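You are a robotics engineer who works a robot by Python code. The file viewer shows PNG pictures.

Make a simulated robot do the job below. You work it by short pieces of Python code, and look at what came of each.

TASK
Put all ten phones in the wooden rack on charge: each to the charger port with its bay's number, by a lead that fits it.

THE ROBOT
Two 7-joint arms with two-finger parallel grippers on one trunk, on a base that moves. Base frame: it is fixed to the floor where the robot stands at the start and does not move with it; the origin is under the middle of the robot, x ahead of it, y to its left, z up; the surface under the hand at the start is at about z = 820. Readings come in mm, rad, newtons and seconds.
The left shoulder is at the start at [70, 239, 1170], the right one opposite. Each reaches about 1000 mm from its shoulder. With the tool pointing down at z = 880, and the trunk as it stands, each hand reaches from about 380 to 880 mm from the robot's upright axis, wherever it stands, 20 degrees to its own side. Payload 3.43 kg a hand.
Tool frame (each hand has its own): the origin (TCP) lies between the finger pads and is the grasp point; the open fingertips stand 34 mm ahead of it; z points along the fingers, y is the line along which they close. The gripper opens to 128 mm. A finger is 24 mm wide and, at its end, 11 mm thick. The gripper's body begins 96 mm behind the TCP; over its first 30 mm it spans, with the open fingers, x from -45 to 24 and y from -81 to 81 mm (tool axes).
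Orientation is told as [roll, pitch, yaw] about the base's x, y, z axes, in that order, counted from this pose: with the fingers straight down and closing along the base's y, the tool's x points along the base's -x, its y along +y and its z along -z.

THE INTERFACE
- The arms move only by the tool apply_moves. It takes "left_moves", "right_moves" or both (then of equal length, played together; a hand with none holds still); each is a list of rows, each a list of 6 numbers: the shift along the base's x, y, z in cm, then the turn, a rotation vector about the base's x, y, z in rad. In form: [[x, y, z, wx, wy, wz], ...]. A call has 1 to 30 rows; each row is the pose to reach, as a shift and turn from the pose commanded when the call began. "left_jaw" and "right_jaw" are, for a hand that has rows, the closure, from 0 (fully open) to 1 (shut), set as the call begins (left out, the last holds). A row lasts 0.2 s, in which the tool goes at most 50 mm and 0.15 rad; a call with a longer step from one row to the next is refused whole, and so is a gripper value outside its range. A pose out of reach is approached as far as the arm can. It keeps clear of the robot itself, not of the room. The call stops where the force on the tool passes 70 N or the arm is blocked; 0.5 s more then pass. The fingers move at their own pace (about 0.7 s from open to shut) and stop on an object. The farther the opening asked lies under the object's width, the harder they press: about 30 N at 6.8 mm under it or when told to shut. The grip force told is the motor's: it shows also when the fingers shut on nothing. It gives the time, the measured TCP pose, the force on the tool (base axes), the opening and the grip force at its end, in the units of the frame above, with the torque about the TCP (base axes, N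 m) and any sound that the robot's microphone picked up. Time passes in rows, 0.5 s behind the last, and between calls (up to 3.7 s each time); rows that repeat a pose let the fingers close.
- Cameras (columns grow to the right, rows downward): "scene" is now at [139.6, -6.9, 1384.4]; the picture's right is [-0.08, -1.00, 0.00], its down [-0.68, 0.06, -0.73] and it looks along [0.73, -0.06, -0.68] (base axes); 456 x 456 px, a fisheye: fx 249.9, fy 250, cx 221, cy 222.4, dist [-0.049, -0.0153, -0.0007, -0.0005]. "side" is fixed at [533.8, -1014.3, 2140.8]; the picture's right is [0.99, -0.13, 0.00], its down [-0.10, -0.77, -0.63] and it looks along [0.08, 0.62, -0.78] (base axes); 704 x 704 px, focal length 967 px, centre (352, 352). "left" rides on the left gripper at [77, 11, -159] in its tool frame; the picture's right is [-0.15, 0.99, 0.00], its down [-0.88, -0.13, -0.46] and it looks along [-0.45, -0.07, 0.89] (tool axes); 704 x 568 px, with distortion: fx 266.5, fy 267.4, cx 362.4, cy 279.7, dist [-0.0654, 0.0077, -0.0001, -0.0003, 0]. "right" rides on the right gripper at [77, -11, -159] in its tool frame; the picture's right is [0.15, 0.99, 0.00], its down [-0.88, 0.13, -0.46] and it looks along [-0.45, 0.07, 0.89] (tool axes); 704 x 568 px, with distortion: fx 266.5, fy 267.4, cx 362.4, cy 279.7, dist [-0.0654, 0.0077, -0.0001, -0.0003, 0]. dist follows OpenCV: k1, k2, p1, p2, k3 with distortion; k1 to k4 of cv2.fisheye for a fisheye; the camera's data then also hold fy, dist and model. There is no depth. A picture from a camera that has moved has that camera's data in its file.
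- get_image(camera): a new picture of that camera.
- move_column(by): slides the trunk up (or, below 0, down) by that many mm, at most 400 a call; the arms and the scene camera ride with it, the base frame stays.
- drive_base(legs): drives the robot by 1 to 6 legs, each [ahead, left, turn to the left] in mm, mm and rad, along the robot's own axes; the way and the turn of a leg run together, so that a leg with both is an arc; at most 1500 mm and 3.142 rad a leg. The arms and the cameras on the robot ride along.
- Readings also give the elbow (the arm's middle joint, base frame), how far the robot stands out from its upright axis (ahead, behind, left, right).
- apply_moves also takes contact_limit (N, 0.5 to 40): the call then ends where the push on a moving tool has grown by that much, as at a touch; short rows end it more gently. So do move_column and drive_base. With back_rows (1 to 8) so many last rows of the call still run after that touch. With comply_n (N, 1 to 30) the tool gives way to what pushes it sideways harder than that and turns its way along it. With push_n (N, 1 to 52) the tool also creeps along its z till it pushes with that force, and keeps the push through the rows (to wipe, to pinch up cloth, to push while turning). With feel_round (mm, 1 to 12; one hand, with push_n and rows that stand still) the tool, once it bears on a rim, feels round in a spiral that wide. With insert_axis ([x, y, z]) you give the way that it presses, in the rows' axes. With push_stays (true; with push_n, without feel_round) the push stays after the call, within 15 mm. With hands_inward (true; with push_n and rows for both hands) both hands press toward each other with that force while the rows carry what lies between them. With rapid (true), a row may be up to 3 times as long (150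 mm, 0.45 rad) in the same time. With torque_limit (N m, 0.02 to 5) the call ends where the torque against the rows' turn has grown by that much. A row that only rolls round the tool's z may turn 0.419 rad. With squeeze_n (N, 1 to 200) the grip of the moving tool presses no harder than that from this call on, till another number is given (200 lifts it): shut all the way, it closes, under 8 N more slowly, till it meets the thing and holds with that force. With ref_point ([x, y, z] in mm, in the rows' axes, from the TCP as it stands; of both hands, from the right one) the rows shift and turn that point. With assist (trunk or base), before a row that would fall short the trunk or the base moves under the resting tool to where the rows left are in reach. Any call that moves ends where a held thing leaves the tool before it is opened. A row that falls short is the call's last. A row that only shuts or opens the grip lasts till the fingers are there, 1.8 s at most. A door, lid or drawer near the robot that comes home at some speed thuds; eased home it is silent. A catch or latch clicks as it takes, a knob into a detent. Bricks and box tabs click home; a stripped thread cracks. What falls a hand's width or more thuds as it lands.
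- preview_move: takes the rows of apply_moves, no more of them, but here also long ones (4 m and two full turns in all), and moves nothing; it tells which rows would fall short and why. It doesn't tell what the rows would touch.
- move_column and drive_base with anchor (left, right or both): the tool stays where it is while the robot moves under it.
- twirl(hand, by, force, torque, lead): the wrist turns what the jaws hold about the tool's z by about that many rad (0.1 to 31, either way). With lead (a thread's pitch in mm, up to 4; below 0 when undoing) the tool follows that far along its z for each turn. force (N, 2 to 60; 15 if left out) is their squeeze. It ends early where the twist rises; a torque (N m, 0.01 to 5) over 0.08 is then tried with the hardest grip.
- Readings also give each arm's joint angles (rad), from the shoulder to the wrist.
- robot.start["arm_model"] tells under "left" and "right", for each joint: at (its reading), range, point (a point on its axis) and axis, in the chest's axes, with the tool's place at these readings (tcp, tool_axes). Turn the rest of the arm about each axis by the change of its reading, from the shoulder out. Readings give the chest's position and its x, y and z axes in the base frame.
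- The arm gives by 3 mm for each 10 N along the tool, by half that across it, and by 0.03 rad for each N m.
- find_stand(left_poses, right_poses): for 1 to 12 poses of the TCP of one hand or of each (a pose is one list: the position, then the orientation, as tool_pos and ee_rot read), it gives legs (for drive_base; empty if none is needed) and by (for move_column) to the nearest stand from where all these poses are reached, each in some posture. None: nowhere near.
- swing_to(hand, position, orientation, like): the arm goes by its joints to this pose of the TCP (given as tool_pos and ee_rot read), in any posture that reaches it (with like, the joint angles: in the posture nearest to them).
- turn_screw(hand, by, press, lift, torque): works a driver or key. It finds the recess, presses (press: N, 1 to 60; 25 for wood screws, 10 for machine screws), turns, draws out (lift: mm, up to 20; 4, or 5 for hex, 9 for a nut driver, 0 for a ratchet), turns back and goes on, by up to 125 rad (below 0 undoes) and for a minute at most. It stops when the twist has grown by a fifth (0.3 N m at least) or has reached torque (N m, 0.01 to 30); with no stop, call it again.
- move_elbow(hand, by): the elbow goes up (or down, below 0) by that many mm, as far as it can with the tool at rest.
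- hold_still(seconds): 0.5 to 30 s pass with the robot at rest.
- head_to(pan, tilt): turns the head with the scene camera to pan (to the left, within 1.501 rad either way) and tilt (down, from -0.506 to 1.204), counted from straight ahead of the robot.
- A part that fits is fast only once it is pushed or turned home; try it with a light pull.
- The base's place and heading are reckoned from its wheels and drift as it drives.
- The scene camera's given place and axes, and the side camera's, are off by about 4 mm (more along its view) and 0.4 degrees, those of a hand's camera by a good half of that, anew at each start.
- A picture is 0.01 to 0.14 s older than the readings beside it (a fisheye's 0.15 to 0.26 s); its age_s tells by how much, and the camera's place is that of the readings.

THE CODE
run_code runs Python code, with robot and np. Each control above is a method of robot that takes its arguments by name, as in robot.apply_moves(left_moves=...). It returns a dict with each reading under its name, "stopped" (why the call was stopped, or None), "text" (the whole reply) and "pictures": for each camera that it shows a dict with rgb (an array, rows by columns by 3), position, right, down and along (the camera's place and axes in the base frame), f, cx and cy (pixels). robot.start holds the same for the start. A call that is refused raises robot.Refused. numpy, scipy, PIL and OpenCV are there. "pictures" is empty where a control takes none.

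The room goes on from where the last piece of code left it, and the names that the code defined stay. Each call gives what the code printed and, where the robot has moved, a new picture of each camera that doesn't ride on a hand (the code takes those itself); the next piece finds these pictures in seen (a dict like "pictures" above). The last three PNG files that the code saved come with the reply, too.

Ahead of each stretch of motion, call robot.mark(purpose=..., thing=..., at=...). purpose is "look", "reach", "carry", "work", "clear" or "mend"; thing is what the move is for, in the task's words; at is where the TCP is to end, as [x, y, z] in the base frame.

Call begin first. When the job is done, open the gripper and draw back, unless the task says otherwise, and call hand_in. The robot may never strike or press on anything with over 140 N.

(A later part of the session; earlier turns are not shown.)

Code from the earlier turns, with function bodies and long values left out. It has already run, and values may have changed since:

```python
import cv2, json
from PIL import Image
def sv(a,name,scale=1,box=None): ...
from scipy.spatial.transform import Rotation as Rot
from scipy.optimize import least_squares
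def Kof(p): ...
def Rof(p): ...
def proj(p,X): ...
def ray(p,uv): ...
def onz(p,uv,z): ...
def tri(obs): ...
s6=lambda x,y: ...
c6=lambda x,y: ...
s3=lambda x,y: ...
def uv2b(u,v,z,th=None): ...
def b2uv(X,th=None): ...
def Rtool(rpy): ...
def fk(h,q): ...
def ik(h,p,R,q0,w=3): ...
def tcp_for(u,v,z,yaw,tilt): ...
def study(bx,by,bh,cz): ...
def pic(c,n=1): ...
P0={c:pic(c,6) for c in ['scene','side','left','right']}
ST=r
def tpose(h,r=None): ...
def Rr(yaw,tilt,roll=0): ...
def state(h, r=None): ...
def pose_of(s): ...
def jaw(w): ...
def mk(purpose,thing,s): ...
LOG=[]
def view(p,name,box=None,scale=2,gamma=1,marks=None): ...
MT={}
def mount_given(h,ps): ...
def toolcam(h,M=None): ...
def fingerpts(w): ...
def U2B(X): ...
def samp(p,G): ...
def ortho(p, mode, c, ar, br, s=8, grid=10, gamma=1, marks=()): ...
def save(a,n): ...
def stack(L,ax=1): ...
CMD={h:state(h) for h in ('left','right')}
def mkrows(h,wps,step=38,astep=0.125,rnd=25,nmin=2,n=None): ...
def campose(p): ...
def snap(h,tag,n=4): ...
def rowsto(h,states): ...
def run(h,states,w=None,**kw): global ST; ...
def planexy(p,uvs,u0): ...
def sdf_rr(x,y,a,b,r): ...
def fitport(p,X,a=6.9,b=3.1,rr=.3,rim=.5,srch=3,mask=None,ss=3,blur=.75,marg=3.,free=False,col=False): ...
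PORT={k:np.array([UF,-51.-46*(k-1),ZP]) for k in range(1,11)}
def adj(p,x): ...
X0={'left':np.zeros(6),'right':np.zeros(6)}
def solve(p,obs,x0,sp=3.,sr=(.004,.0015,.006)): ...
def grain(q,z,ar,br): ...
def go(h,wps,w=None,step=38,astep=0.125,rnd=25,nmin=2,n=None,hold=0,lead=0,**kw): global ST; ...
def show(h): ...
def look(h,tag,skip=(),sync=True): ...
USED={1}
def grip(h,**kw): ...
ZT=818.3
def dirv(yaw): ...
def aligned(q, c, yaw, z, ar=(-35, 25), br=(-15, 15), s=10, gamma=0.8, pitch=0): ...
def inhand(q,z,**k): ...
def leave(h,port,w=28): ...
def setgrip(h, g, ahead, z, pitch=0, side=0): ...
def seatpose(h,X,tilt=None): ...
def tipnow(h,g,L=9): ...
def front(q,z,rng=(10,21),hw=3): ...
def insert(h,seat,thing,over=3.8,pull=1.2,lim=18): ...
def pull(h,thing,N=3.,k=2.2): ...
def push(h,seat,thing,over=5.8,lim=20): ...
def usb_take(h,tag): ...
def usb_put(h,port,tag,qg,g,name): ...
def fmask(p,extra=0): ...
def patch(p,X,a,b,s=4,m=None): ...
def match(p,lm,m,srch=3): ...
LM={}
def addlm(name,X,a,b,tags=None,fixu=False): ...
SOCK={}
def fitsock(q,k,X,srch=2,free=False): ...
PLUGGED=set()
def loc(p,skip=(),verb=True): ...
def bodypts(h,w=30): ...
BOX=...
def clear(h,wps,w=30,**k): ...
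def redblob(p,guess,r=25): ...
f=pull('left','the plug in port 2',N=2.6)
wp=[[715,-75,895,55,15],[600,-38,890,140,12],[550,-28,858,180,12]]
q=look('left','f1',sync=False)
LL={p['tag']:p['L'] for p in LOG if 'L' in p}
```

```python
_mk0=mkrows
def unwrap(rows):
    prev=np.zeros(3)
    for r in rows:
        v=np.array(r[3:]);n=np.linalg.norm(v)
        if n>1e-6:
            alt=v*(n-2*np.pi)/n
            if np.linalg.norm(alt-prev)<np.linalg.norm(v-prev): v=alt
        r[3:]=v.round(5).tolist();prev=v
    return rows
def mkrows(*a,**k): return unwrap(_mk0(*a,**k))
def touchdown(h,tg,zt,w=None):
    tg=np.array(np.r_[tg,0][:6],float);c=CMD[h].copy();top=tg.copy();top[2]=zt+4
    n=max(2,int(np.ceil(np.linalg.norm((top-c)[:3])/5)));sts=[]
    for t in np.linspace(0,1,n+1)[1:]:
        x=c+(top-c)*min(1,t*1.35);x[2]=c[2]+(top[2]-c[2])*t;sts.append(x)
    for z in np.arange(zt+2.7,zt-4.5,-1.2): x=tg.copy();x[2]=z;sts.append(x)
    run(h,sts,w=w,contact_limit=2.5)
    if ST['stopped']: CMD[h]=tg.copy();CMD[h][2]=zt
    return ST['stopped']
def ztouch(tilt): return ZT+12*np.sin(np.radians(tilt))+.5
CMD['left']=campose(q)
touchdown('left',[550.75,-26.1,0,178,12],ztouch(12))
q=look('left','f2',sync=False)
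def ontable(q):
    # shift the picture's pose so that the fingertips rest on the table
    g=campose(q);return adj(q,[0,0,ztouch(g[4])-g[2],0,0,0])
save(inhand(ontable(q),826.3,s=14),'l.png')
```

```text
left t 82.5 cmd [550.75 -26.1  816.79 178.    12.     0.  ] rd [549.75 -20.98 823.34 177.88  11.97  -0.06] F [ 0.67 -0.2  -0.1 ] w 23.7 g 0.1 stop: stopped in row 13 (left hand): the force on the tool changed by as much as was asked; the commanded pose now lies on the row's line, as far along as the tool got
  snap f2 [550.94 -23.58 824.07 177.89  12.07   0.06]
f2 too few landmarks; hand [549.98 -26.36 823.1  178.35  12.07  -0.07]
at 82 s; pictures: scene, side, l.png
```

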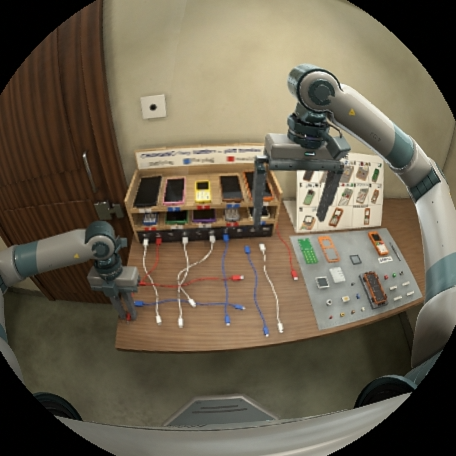

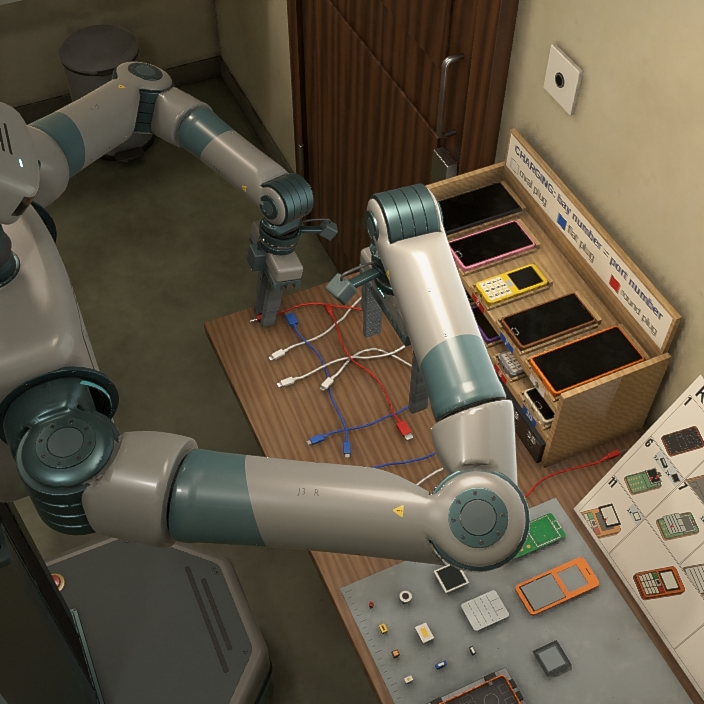

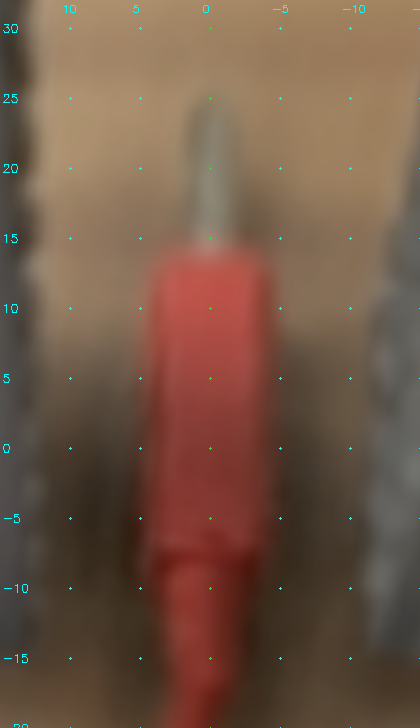

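```python
def clear(h,wps,w=30,**k):
    rows=mkrows(h,wps,**k);p0,Rs=pose_of(CMD[h]);B=bodypts(h,w);best=[]
    for r in rows:
        R=Rot.from_rotvec(r[3:]).as_matrix()@Rs;X=b2uv(p0+np.array(r[:3])*10+B@R.T)
        d=[np.linalg.norm(np.maximum(0,np.maximum(np.array(b)[:,0]-X,X-np.array(b)[:,1])),axis=1).min() for b in BOX]
        best.append(min(d[:6]+d[7:]))
    pv=robot.preview_move(**{h+'_moves':rows})
    print('rows',len(rows),'rack clearance',np.round(best).astype(int).tolist(),'|',pv['text'][:300])
    assert 'every row is in reach' in pv['text'] and len(rows)<=30 and min(best)>3
grip('left')
qg=ontable(look('left','fg',sync=False));g=campose(qg);ah=front(qg,826.3,rng=(9,18),hw=3);print(g,ah)
setgrip('left',g,ah,822.3);s=seatpose('left',SOCK[2]);pre=s+[-19,0,0,0,0,0];print(s)
save(inhand(qg,826.3,s=14),'l.png')
CMD['left']=g.copy()
wp=[[572,-28,858,172,12],[660,-25,905,115,12],[745,-45,915,45,12],[795,-72,903,5,12],pre]
clear('left',wp,w=8,astep=.135,rnd=40)
mk('carry','round plug of the red lead to phone 2',pre)
go('left',wp,astep=.135,rnd=40)
q=look('left','fp');gq=campose(q);print(tipnow('left',gq,13.5)-SOCK[2])
zt=4+tipnow('left',gq,0)[2];print(front(q,zt,rng=(9,18)))
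save(stack([inhand(qg,826.3,s=14),inhand(q,zt,s=14)]),'l.png');view(q,'l2.png',(0,0,704,440),2)
```

```text
left t 83.0 cmd [550.75 -26.1  821.29 178.    12.     0.  ] rd [549.51 -21.93 821.85 177.91  12.09   0.06] F [0.34 0.42 0.3 ] w 7.7 g 29.8 stop: None
  snap fg [550.7  -24.14 824.09 177.9   12.13   0.08]
fg too few landmarks; hand [549.74 -26.92 823.12 178.36  12.13  -0.05]
[549.74 -26.92 821.32 178.36  12.13  -0.05] 9.899999999999997
[835.13 -74.06 898.89   0.    12.13   0.  ]
rows 25 rack clearance [137, 130, 124, 120, 115, 102, 93, 89, 90, 86, 82, 77, 68, 62, 61, 64, 62, 60, 59, 57, 53, 44, 35, 25, 13] | every row is in reach
left t 88.6 cmd [816.13 -74.06 898.89   0.    12.13   0.  ] rd [816.75 -71.57 899.75  -0.51  12.09   0.11] F [ 0.92 -0.07 -0.8 ] w 7.7 g 29.8 stop: None
  snap fp [815.   -71.38 899.09  -0.68  12.23   0.09]
fp p3 p5 p8 p9 d3 d4 d5 d7 d8 d9 L4 L6 L8 dx [-0.84 -2.4  -0.76] drot [ 0.12 -0.02  0.51] rms 0.14 hand [814.31 -72.4  898.34  -0.17  12.24   0.21]
[-7.33  1.59 -0.5 ]
13.399999999999984
at 89 s; pictures: scene, side, l.png, l2.png
```

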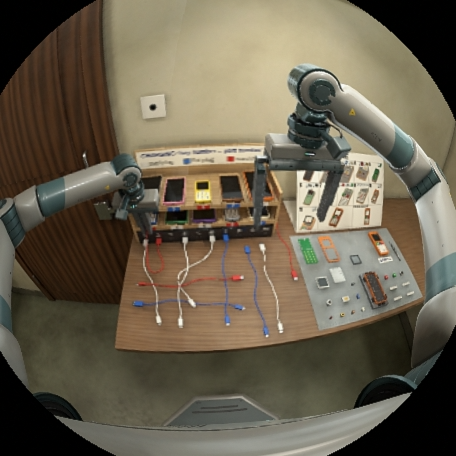

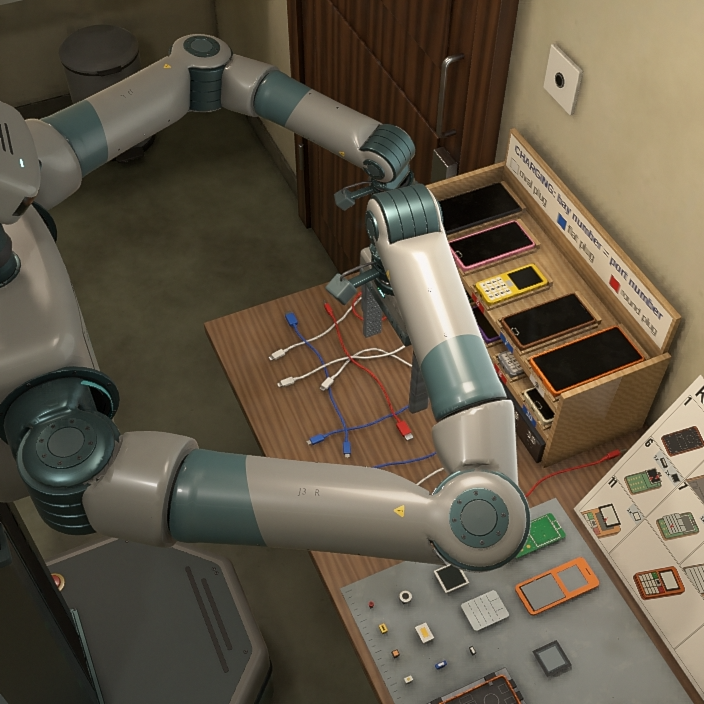

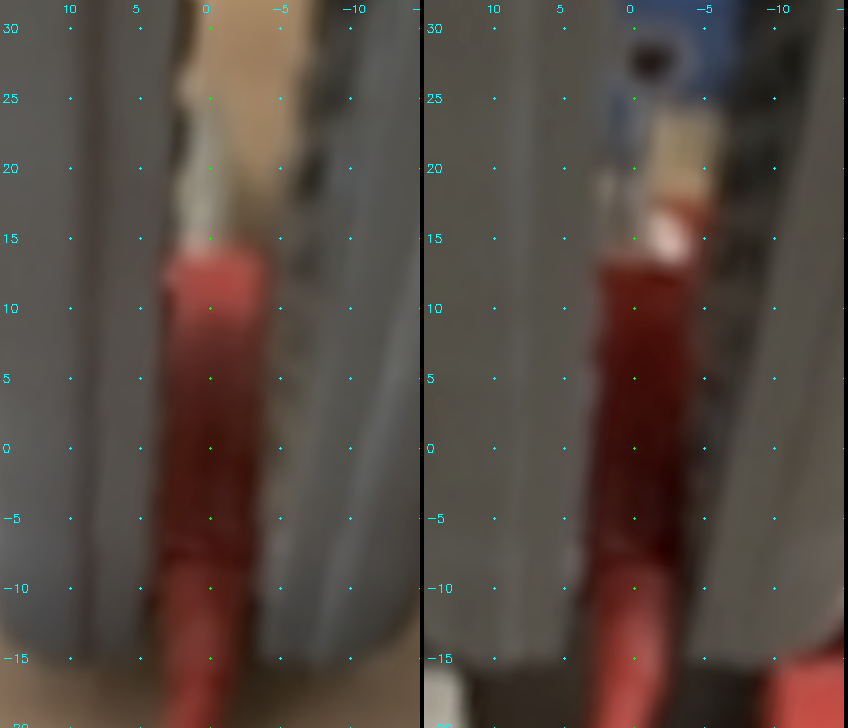

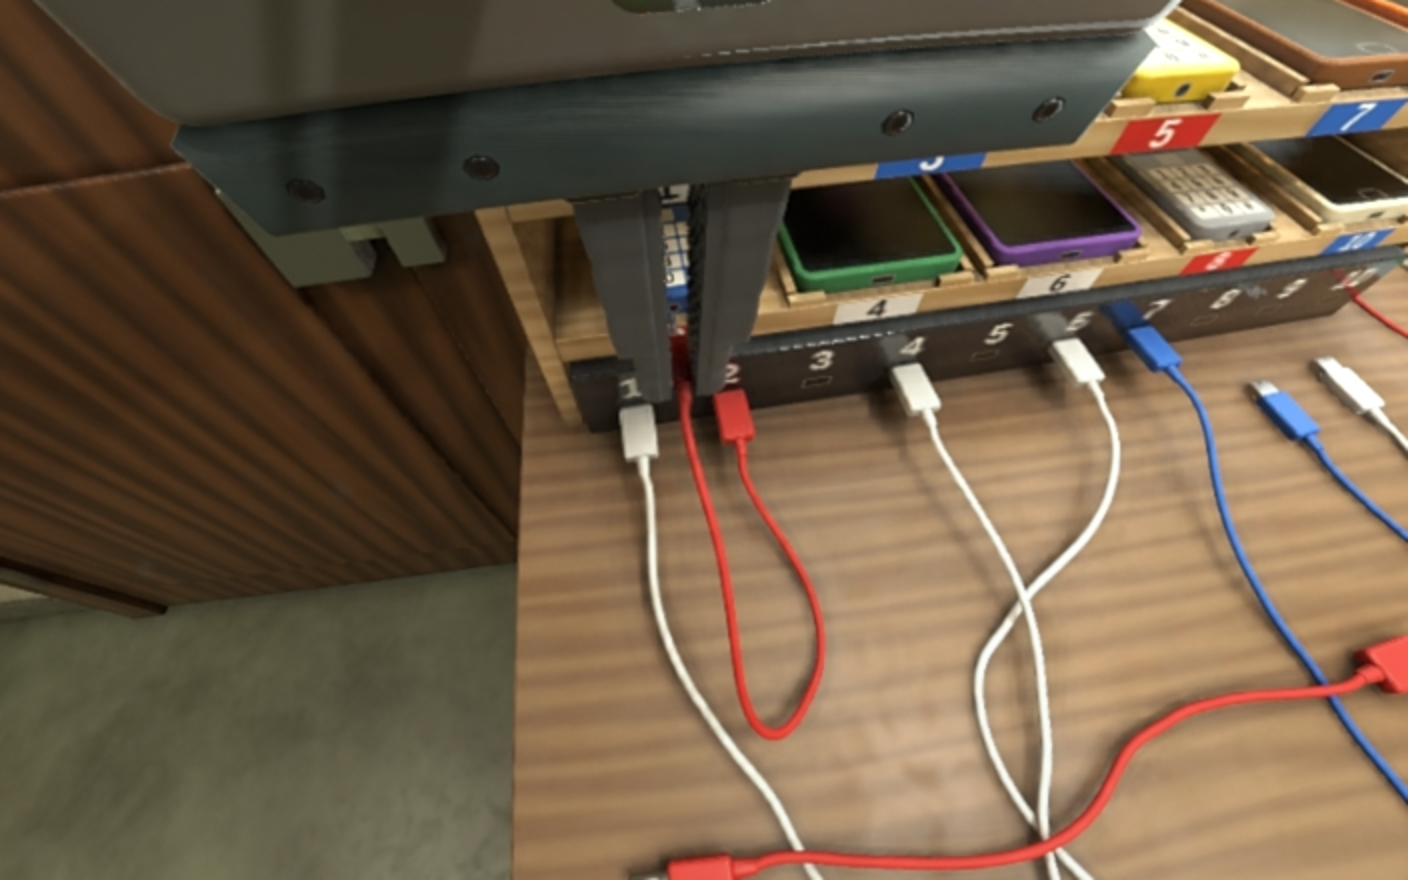

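```python
setgrip('left',g,13.8,822.3,side=.3);s=seatpose('left',SOCK[2]);print(s,tipnow('left',gq,13.5)-SOCK[2])
ok=push('left',s,'press the round plug into phone 2',over=4.5,lim=12)
q=look('left','fi',sync=False);gq=campose(q)
save(stack([inhand(q,4+tipnow('left',gq,0)[2],s=14),ortho(q,'front',845,(880,925),(-110,-40),8,5,.8)]),'l.png');print(tipnow('left',gq,0))
```

```text
[831.23 -74.36 898.89   0.    12.13   0.  ] [-3.43  1.87 -0.49]
left t 91.0 cmd [835.73 -74.36 898.89   0.    12.13   0.  ] rd [833.83 -71.66 901.14  -0.6   11.12  -0.06] F [-9.66 -0.85 -0.8 ] w 7.7 g 29.6 stop: None
    ['heard: snap']
  snap fi [830.83 -72.9  899.04  -0.74  11.09   0.12]
fi p3 p5 d3 d4 d5 d7 d8 d9 L4 L6 L8 dx [ 0.32 -1.76  0.61] drot [ 0.06 -0.02  0.45] rms 0.13 hand [831.29 -73.61 899.68  -0.29  11.11   0.17]
[845.1  -73.38 900.41]
at 91 s; pictures: scene, side, l.png
```

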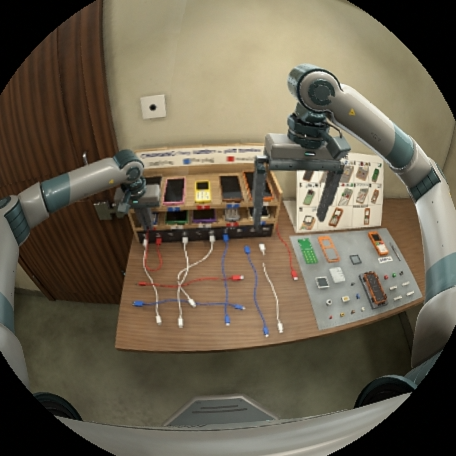

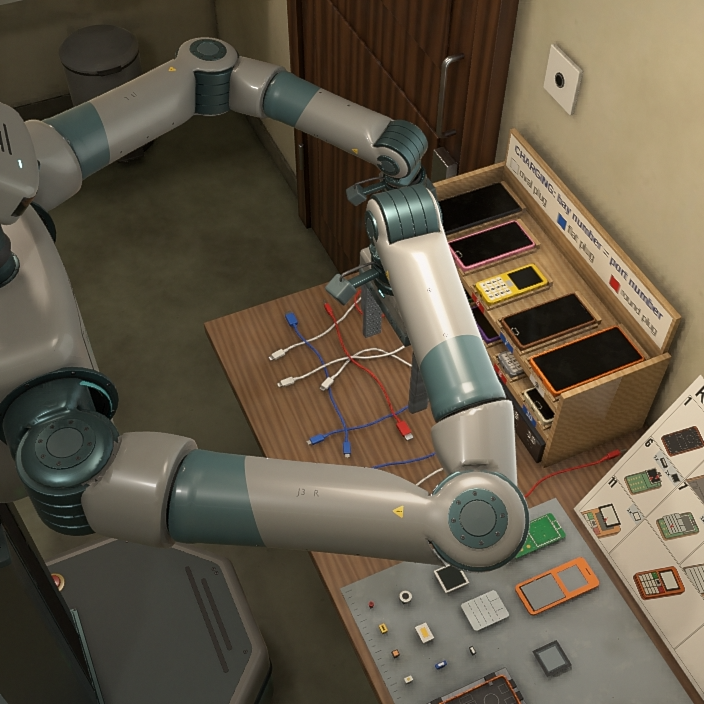

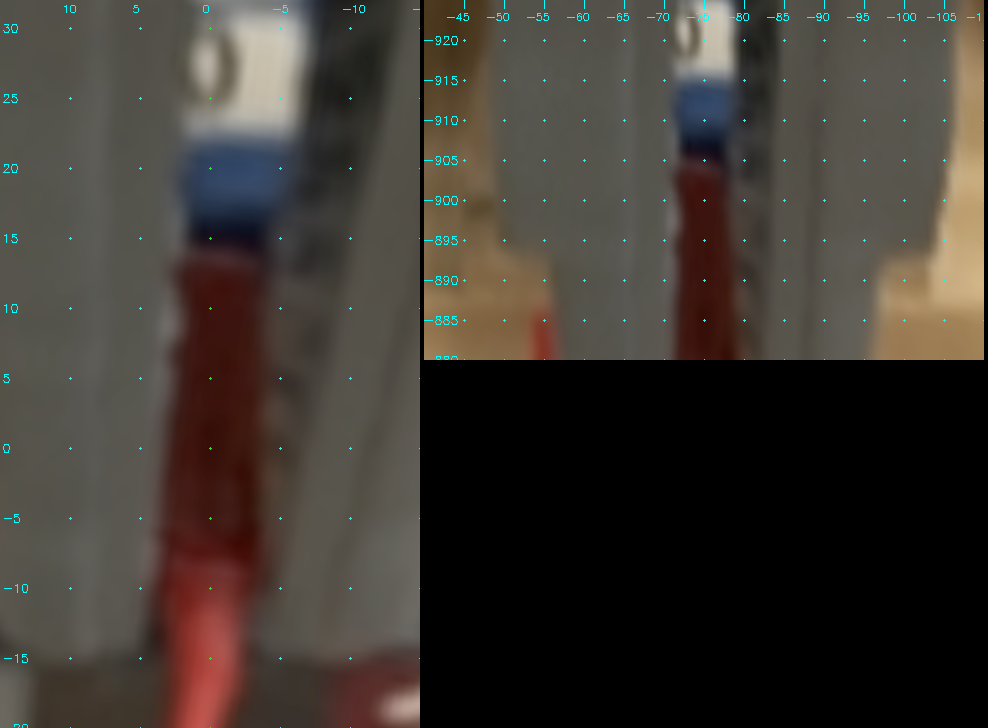

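```python
f=pull('left','the plug in phone 2',N=2.5)
q=look('left','fj',sync=False);gq=campose(q);print(tipnow('left',gq,0))
save(inhand(q,4+tipnow('left',gq,0)[2],s=14),'l.png')
```

```text
left t 92.2 cmd [830.21 -74.36 898.89   0.    12.13   0.  ] rd [832.9  -72.54 901.33  -0.73  11.92  -0.11] F [ 2.38 -2.49 -1.  ] w 7.7 g 30.7 stop: None
  snap fj [832.83 -71.97 900.2   -0.74  11.92  -0.03]
fj p3 p5 d3 d4 d5 d7 d8 d9 L4 L6 L8 dx [-2.25 -2.7  -0.01] drot [0.12 0.02 0.46] rms 0.15 hand [830.61 -73.39 900.13  -0.28  11.9    0.09]
[844.42 -73.16 901.05]
at 92 s; pictures: scene, side, l.png
```

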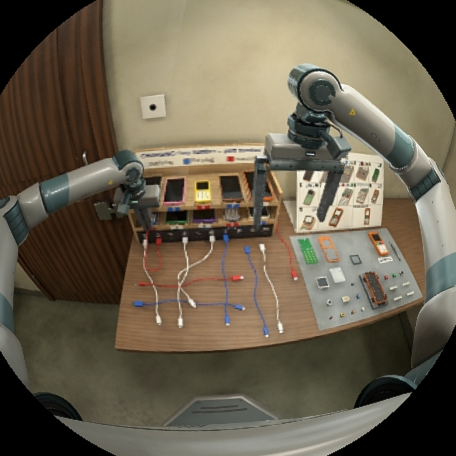

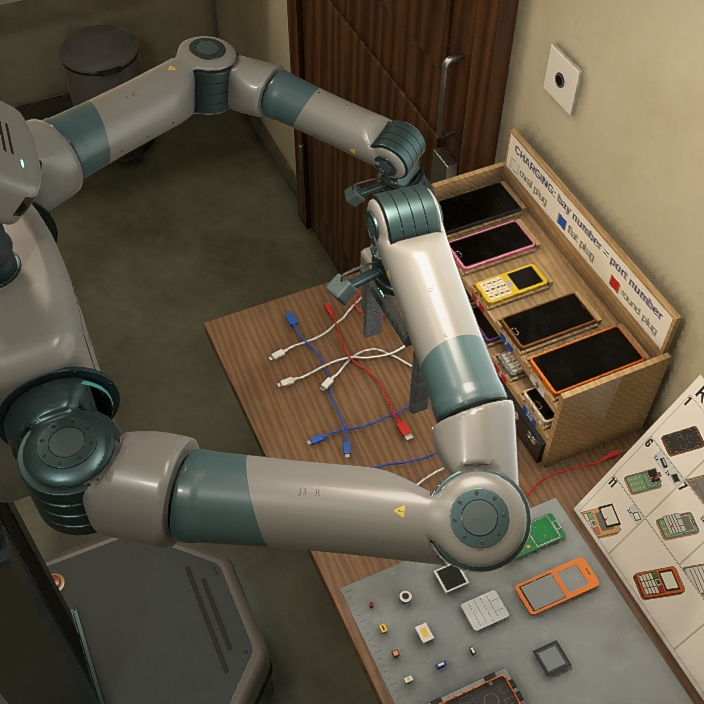

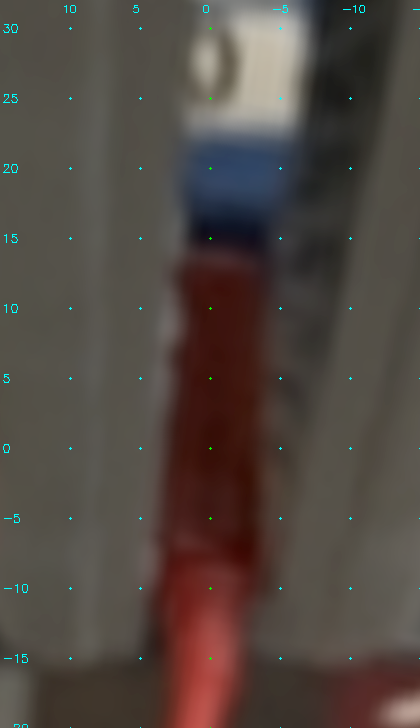

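```python
PLUGGED.add(2)
CMD['left']=campose(q)+[-1,-1,-.3,0,0,0]
mk('clear','let go of the plug in phone 2',[765,-40,1000,0,20])
go('left',[[820,-74,928,0,12],[765,-40,1000,0,20]],w=20,lead=1,step=30,rnd=15)
ql=look('left','g0')
CMD['right']=np.array([595.3,-429.5,1124,0.1,-.1,.1])
wp=[[690,-440,1000,0,14],[750,-446,905,0,22],[774,-446.5,852,0,22]]
clear('right',wp,w=60,rnd=50)
mk('reach','USB plug of the fourth white lead',[782,-446.7,823.5,0,22])
go('right',wp,w=28,rnd=50)
q=look('right','g1',sync=False)
tc=toolcam('right')
view(q,'r.png',(300,200,440,330),8,gamma=.6,marks=proj(tc,fingerpts(q['w'])))
view(ql,'l.png',(0,100,704,440),2)
save(stack([aligned(q,(782,-446.7),0,826,ar=(-25,30),br=(-20,20)),ortho(q,'front',835,(820,900),(-500,-250),4,10,.7)]),'r2.png')
```

```text
left t 95.1 cmd [ 765.  -40. 1000.    0.   20.    0.] rd [ 766.05  -37.52 1002.8    -0.27   19.77   -0.22] F [ 0.16 -0.15  0.3 ] w 19.9 g 0.1 stop: None
  snap g0 [ 767.11  -37.65 1002.21   -0.31   19.93   -0.12]
g0 p3 p5 p8 p9 d1 d2 d3 d7 d8 d9 L4 L8 dx [-2.19 -2.36 -1.44] drot [ 0.08 -0.    0.48] rms 0.17 hand [ 765.01  -38.65 1000.76    0.17   19.93   -0.03]
rows 11 rack clearance [240, 212, 185, 161, 141, 122, 104, 87, 67, 55, 50] | every row is in reach
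right t 98.4 cmd [ 774.  -446.5  852.     0.    22.     0. ] rd [ 774.46 -446.8   853.05   -0.33   21.89   -0.05] F [-0.4   0.75  1.1 ] w 27.7 g 0.1 stop: None
  snap g1 [ 772.88 -446.46  853.98   -0.36   22.03    0.18]
g1 p3 p5 d3 d4 d5 d6 d7 L4 L10 dx [ 3.86  0.7  -2.15] drot [-0.04  0.01  0.29] rms 0.15 hand [ 776.64 -445.14  851.79   -0.07   22.02    0.14]
at 98 s; pictures: scene, side, r.png, l.png, r2.png
```

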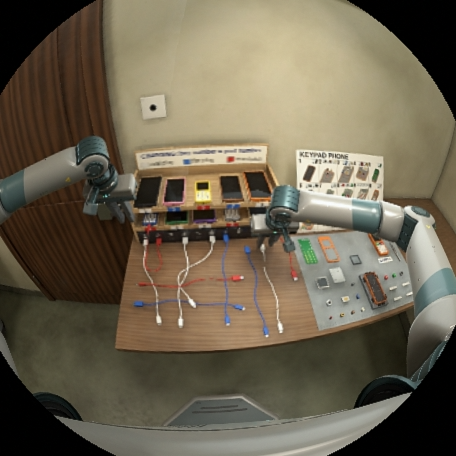

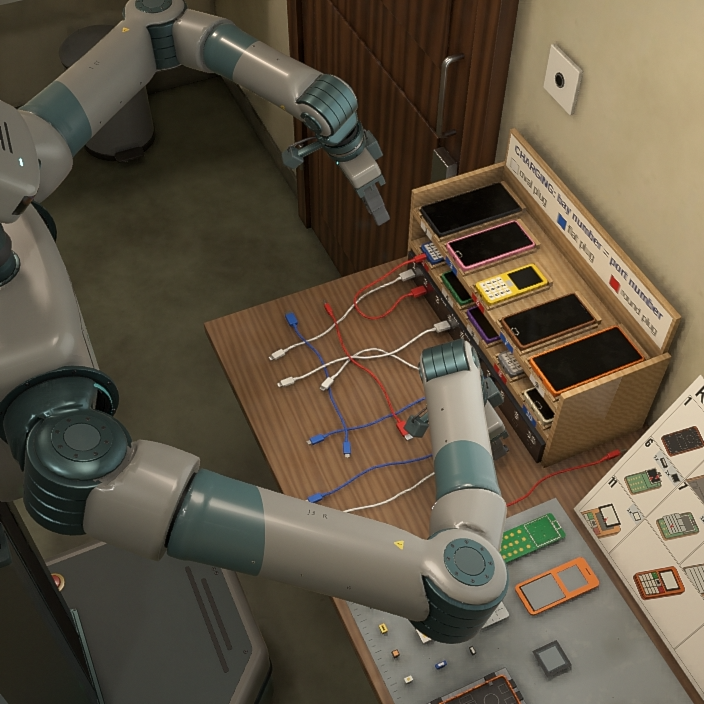

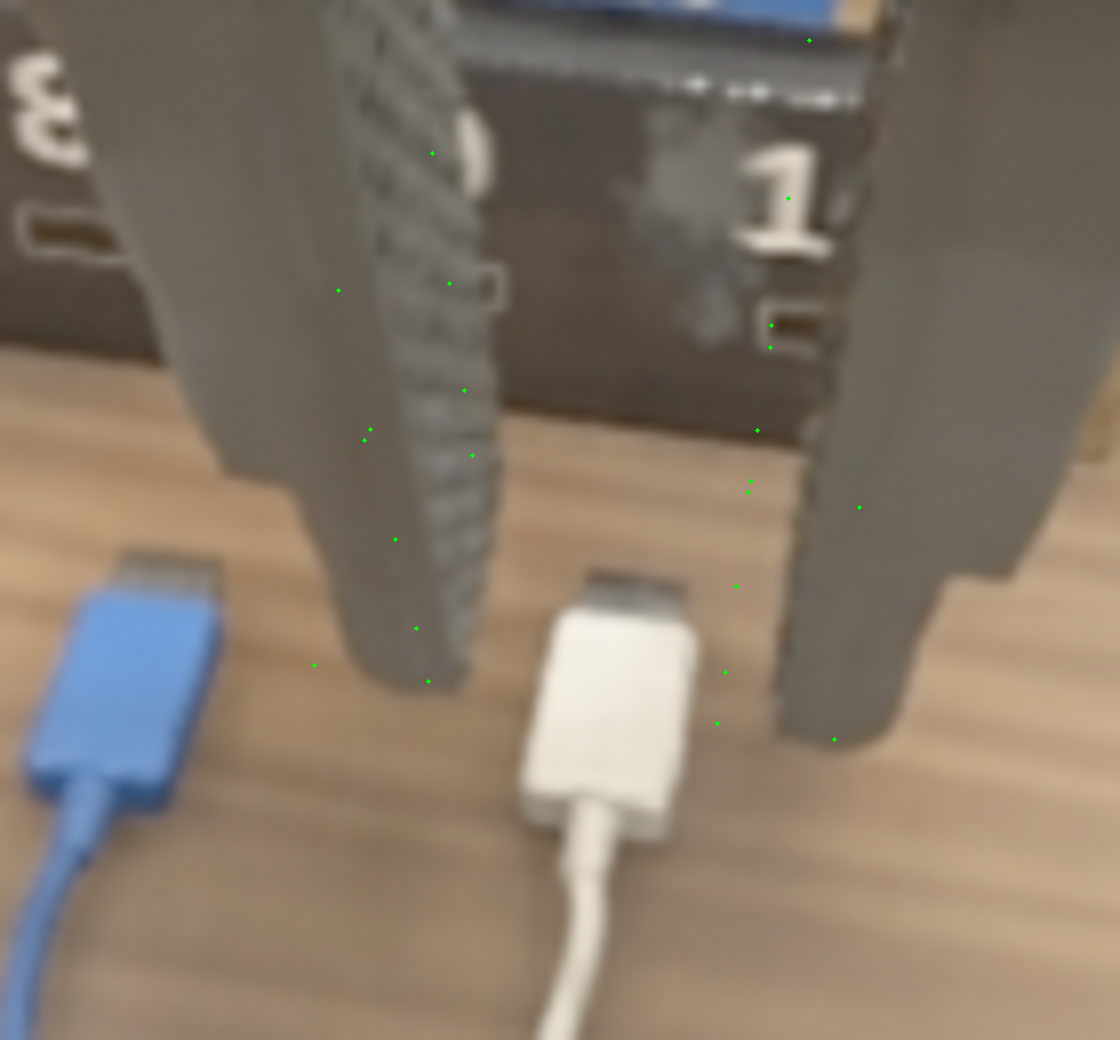

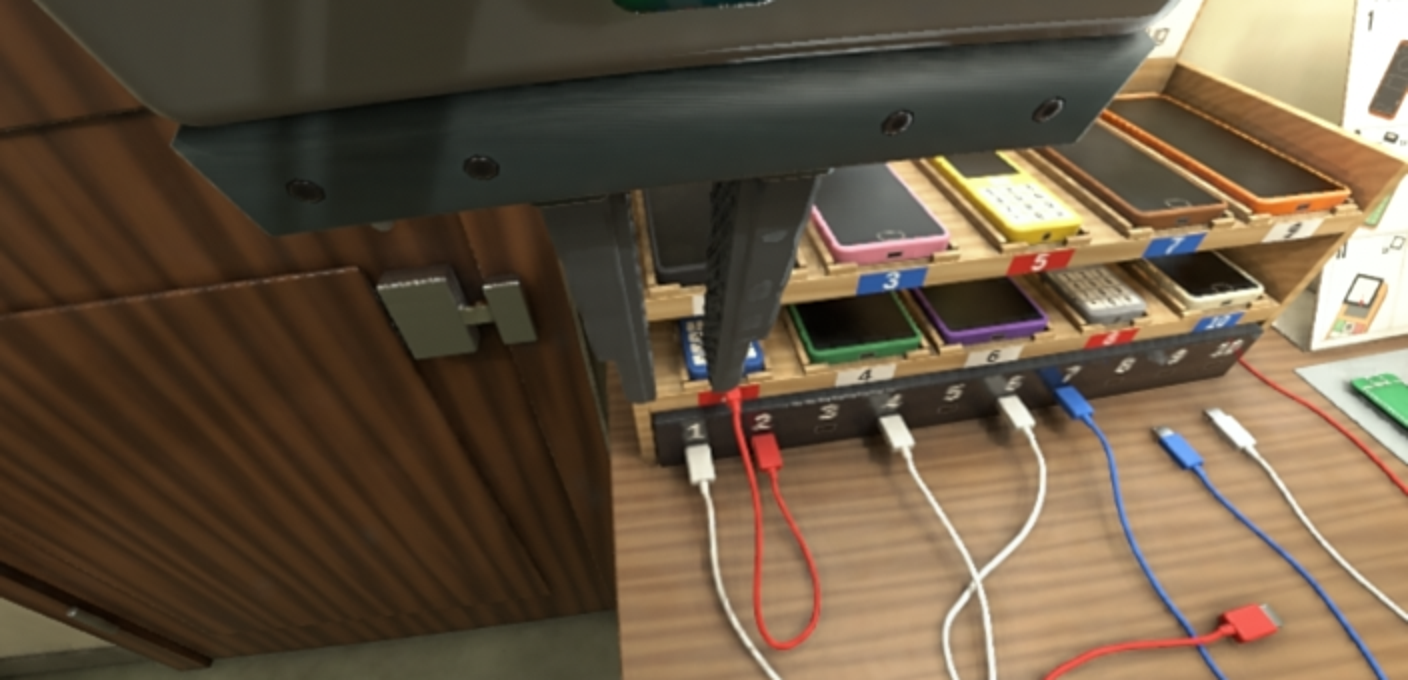

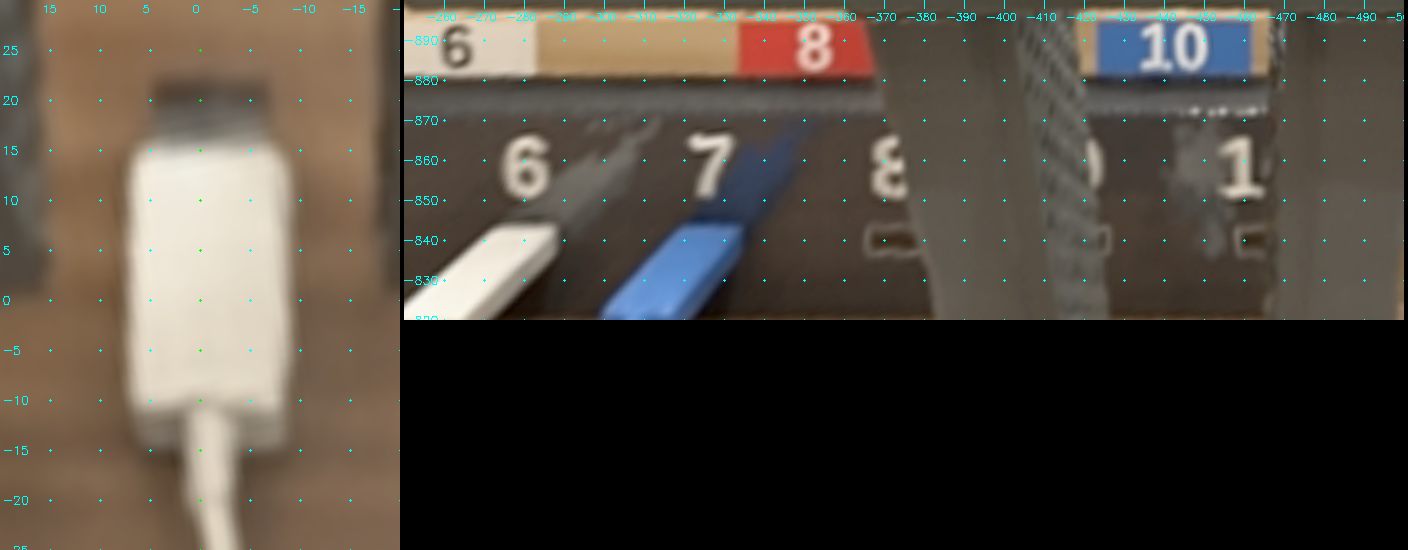

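```python
def darkc(p,g,r=9):
    a=p['rgb'].astype(float).mean(2);x,y=int(round(g[0])),int(round(g[1]));s=a[y-r:y+r+1,x-r-3:x+r+4]
    bg=np.median(np.r_[s[0],s[-1],s[:,0],s[:,-1]]);m=(np.abs(s-bg)>.35*(bg-s.min())).astype(np.uint8)
    from scipy.ndimage import binary_fill_holes,binary_closing,label
    m=binary_fill_holes(binary_closing(m,iterations=2));lb,n=label(m);m=lb==lb[r,r+3];yy,xx=np.nonzero(m);return np.array([xx.mean()+x-r-3,yy.mean()+y-r])
gl=np.array([(269,577),(383,568),(695,534),(827,516)])/1.5;gr_=np.array([(252,515),(390,533),(714,567),(829,576)])/1.5
sl=np.array([darkc(P0['left'],g_) for g_ in gl]);sr=np.array([darkc(P0['right'],g_) for g_ in gr_]);print(sl-gl,sr-gr_)
for h,s_ in(('left',sl),('right',sr)):
    tc=toolcam(h);d=ray(tc,s_);print(h,tc['position']+d*((24-tc['position'][0])/d[:,0])[:,None])
def tips(p,h,w,name,sc=14):
    tc=toolcam(h);o=[]
    for s_ in(1,-1):
        c=proj(tc,[[0,s_*(w/2+3),32]])[0].round().astype(int);box=(c[0]-22,c[1]-26,c[0]+22,c[1]+26)
        view(p,'tmp.png',box,sc,.55,marks=proj(tc,fingerpts(w)));o.append(np.array(Image.open('tmp.png')))
    save(stack(o),name)
tips(P0['left'],'left',128,'l.png');tips(P0['right'],'right',128,'r.png')
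import os;os.remove('tmp.png')
```

```text
[[ 0.08  1.55]
 [-0.69  0.52]
 [-0.41  0.28]
 [-0.57  0.06]] [[-0.35 -0.12]
 [-0.04 -0.24]
 [ 0.44  0.38]
 [ 0.72  0.52]]
left [[  24.    -49.2  -107.53]
 [  24.    -26.55 -107.23]
 [  24.     29.14 -106.97]
 [  24.     52.1  -106.73]]
right [[  24.    -57.65 -105.53]
 [  24.    -33.09 -105.36]
 [  24.     26.67 -105.26]
 [  24.     51.16 -105.09]]
at 98 s; pictures: l.png, r.png
```

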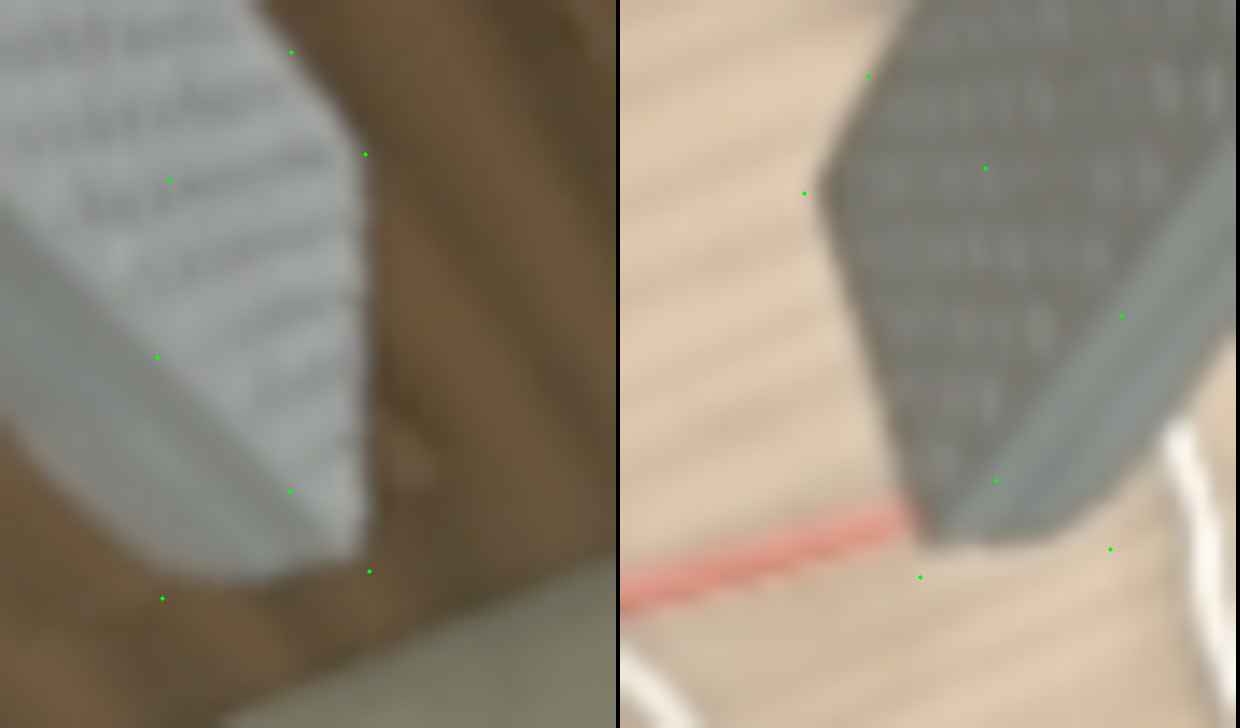

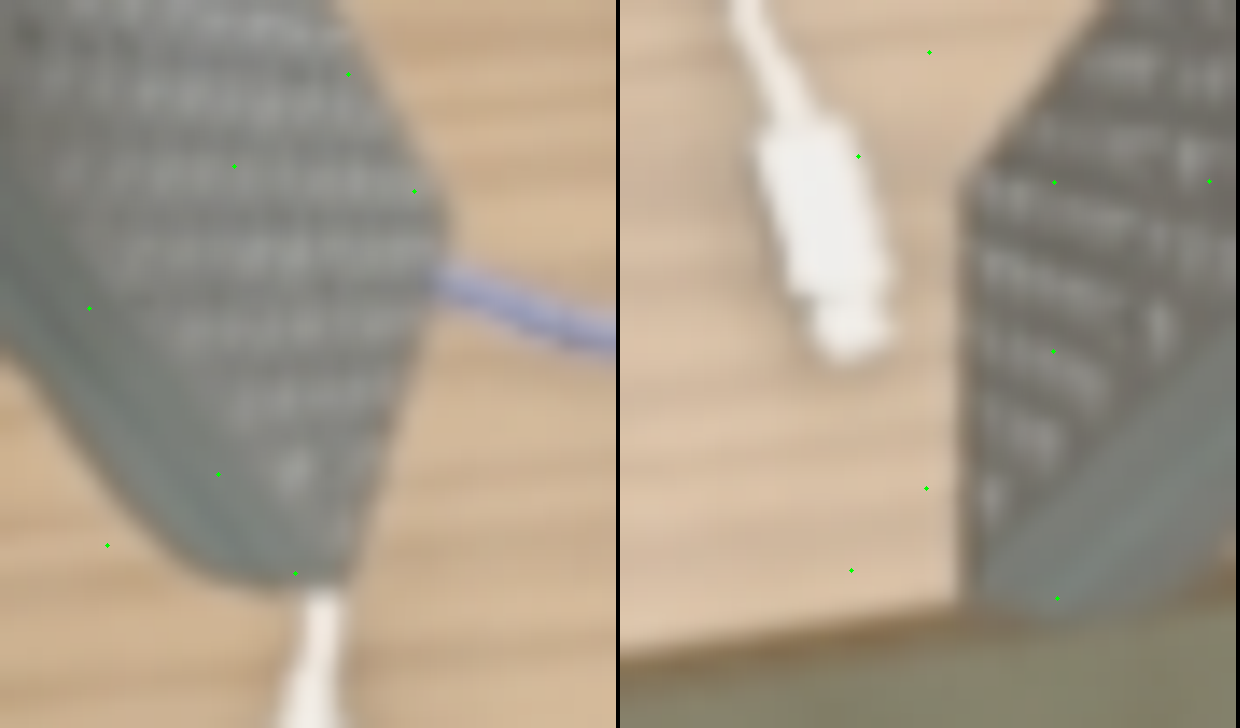

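```python
dl={'left':[(-4,-9),(0,-19),(9,-6),(1,-27)],'right':[(39,17),(53,17),(98,26),(105,33)]}
cn=np.array([[-12,64,34],[12,64,34],[-12,-64,34],[12,-64,34.]])
MT0=dict(MT);obsF={h:proj(toolcam(h),cn)-np.array(dl[h])/14 for h in dl};obsS={'left':sl,'right':sr}
def mcor(h,x): t,R=MT0[h];return t+x[:3],R@Rot.from_rotvec(x[3:]).as_matrix().T
def f(x):
    o=[];y1,y2,xs,zs,xf,xr=x[12:]
    Sx=[[xs,-y2,zs],[xs,-y1,zs],[xs,y1,zs],[xs,y2,zs]];Cn=cn.copy();Cn[[0,2],0]=-xf;Cn[[1,3],0]=xr
    for i,h in enumerate(('left','right')):
        tc=toolcam(h,mcor(h,x[6*i:6*i+6]))
        o+=[((proj(tc,Sx)-obsS[h])/.6).ravel(),((proj(tc,Cn)-obsF[h])/.35).ravel(),x[6*i:6*i+3]/2.5,x[6*i+3:6*i+6]/.004]
    return np.r_[np.concatenate(o),(xs-24)/.5,(xf-xr)/.3,(xf-12)/.7]
o=least_squares(f,np.r_[np.zeros(12),29,52,24,-106,12,12]);x=o.x;print(x[:3],np.degrees(x[3:6]),x[6:9],np.degrees(x[9:12]),x[12:],np.std(o.fun))
for i,h in enumerate(('left','right')):
    # where the fingertip centre lies, as the old mount sees it
    t,R=mcor(h,x[6*i:6*i+6]);c=R@(np.array([0,0,34.])-t);print(h,MT0[h][0]+MT0[h][1].T@c)
MTG=dict(MT0)   # as given with the pictures
MT['right']=mcor('right',x[6:12])
p=[p for p in LOG if p['tag']=='g1'][0]
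X0['right']=p['x'].copy();q=loc(p,skip=USED);p['L']=q
view(q,'r.png',(300,200,440,330),6,gamma=.6,marks=proj(toolcam('right'),fingerpts(q['w'])))
```

```text
[ 1.26 -1.59  1.54] [-0.43 -0.25 -0.06] [-2.87  3.35  3.18] [-0.25  0.21 -0.12] [  28.48   51.85   23.82 -104.51   11.64   11.65] 0.7521994879244237
left [-0.43  0.07 32.72]
right [ 2.17 -4.31 30.59]
g1 p3 p5 d3 d4 d5 d6 d7 L4 L10 dx [ 3.73  0.85 -2.  ] drot [-0.05  0.03  0.25] rms 0.15 hand [ 773.18 -449.44  854.24   -0.31   22.21   -0.06]
at 98 s; pictures: r.png
```

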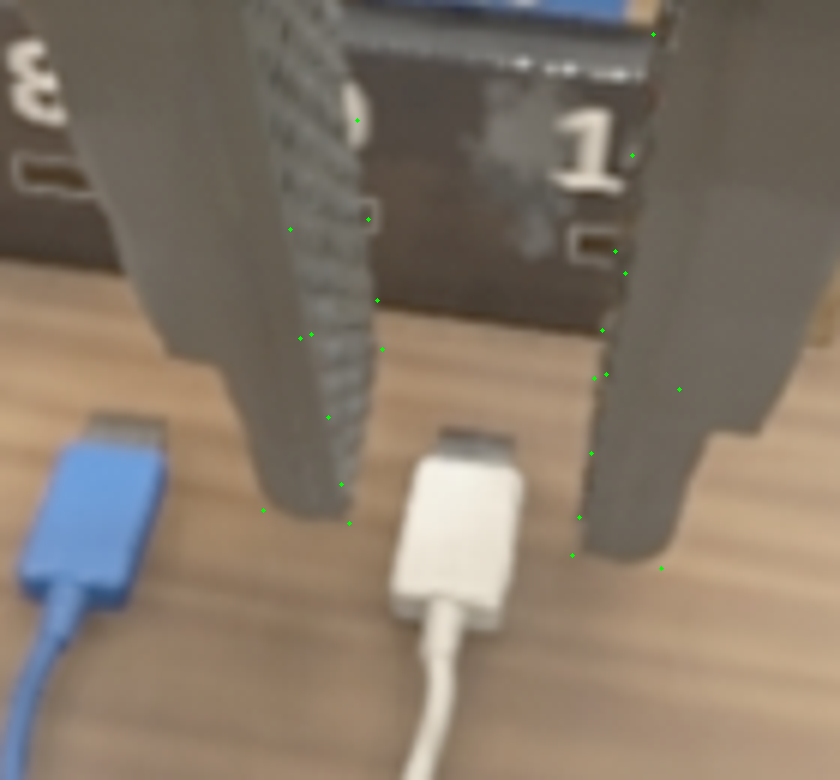

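```python
def remount(p):
    h=p['hand'];t0,Ra=MTG[h];t1,Rb=MT[h];R=Rof(p).T@Ra;pos=p['position']-R@t0
    p['position']=pos+R@t1;p['right'],p['down'],p['along']=Rb@R.T
def snap(h,tag,n=4):
    p=pic(h,n);p['tag']=tag;p['hand']=h;remount(p);p['st']=state(h);p['cmd']=CMD[h].copy();p['w']=ST[h+'_grip_width'];p['tp']=tpose(h);LOG.append(p)
    return p
X0['right']=X0['left'].copy()
q=look('right','g1b');X0['right']=LOG[-1]['x']*[.5,.5,.5,1,.3,1]+X0['left']*[.5,.5,.5,0,0,0]
ZOFF={'left':0,'right':1.2}
def ztouch(tilt,h='left'): return ZT+12*np.sin(np.radians(tilt))+.5+ZOFF[h]
touchdown('right',[782,-447.3,0,0,22],ztouch(22,'right'))
q=look('right','g2');save(inhand(q,826),'r.png')
```

```text
g1b p3 p5 d3 d4 d5 d6 d7 L4 L10 dx [ 0.75 -2.82  0.14] drot [-0.19 -0.01  0.13] rms 0.16 hand [ 773.64 -449.45  854.12   -0.23   22.04   -0.01]
right t 101.2 cmd [ 782.  -447.3  820.     0.    22.     0. ] rd [ 782.26 -444.13  823.05   -0.33   21.89   -0.05] F [ 0.38 -2.2   1.1 ] w 27.7 g 0.0 stop: stopped in row 11 (right hand): the force on the tool changed by as much as was asked; the commanded pose now lies on the row's line, as far along as the tool got
g2 p3 p5 d3 d4 L4 dx [ 0.28 -3.11 -0.22] drot [-0.08  0.01  0.11] rms 0.18 hand [ 780.87 -447.13  825.28   -0.23   21.93   -0.01]
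at 101 s; pictures: scene, side, r.png
```

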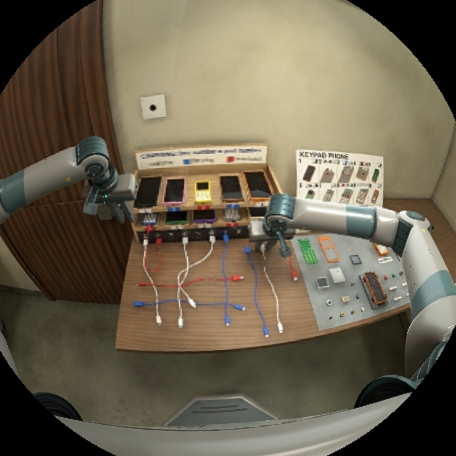

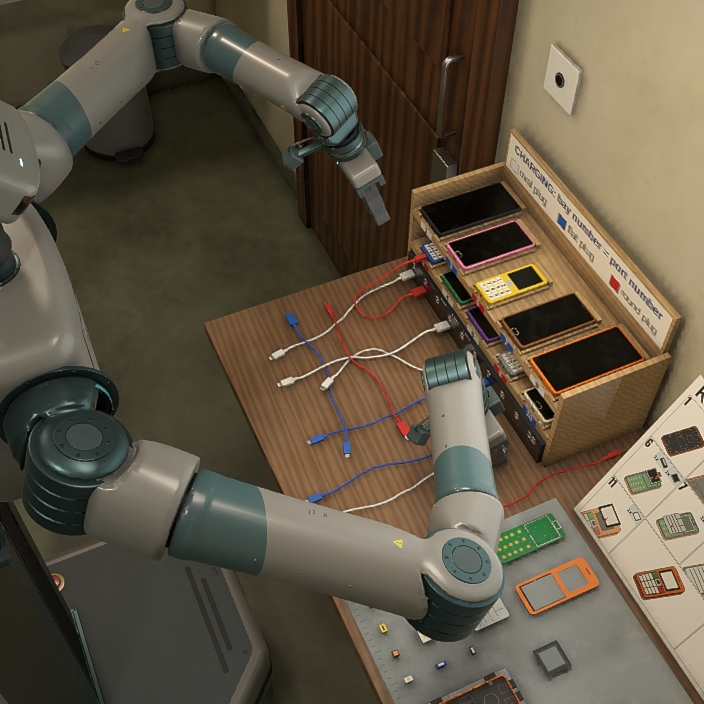

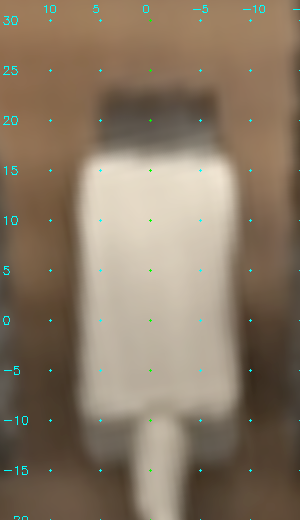

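```python
a=dict(q);a['rgb']=q['rgb'].copy();a['rgb'][q['m']]//=2
view(a,'r.png',(230,180,704,420),3,marks=proj(q,U2B(np.array([l['X'] for l in LM.values()]+list(PORT.values())))))
for n,lm in LM.items():
    f=match(q,lm,q['m']);print(n,None if f is None else (round(float(f['ncc']),2),(f['Y']-lm['X']).round(2)))
save(stack([np.repeat(cv2.resize(np.clip(l['T'],0,255).astype(np.uint8),None,fx=1.3,fy=1.3)[...,None],3,2) for l in LM.values()]),'t.png')
```

```text
d1 None
d2 None
d3 (0.96, array([ 0.  , -0.51, -0.01]))
d4 (0.95, array([ 0.  , -0.54,  0.16]))
d5 None
d6 None
d7 None
d8 None
d9 None
d10 None
L2 None
L4 (0.96, array([0.  , 0.17, 0.  ]))
L6 None
L8 None
L10 None
at 101 s; pictures: r.png, t.png
```

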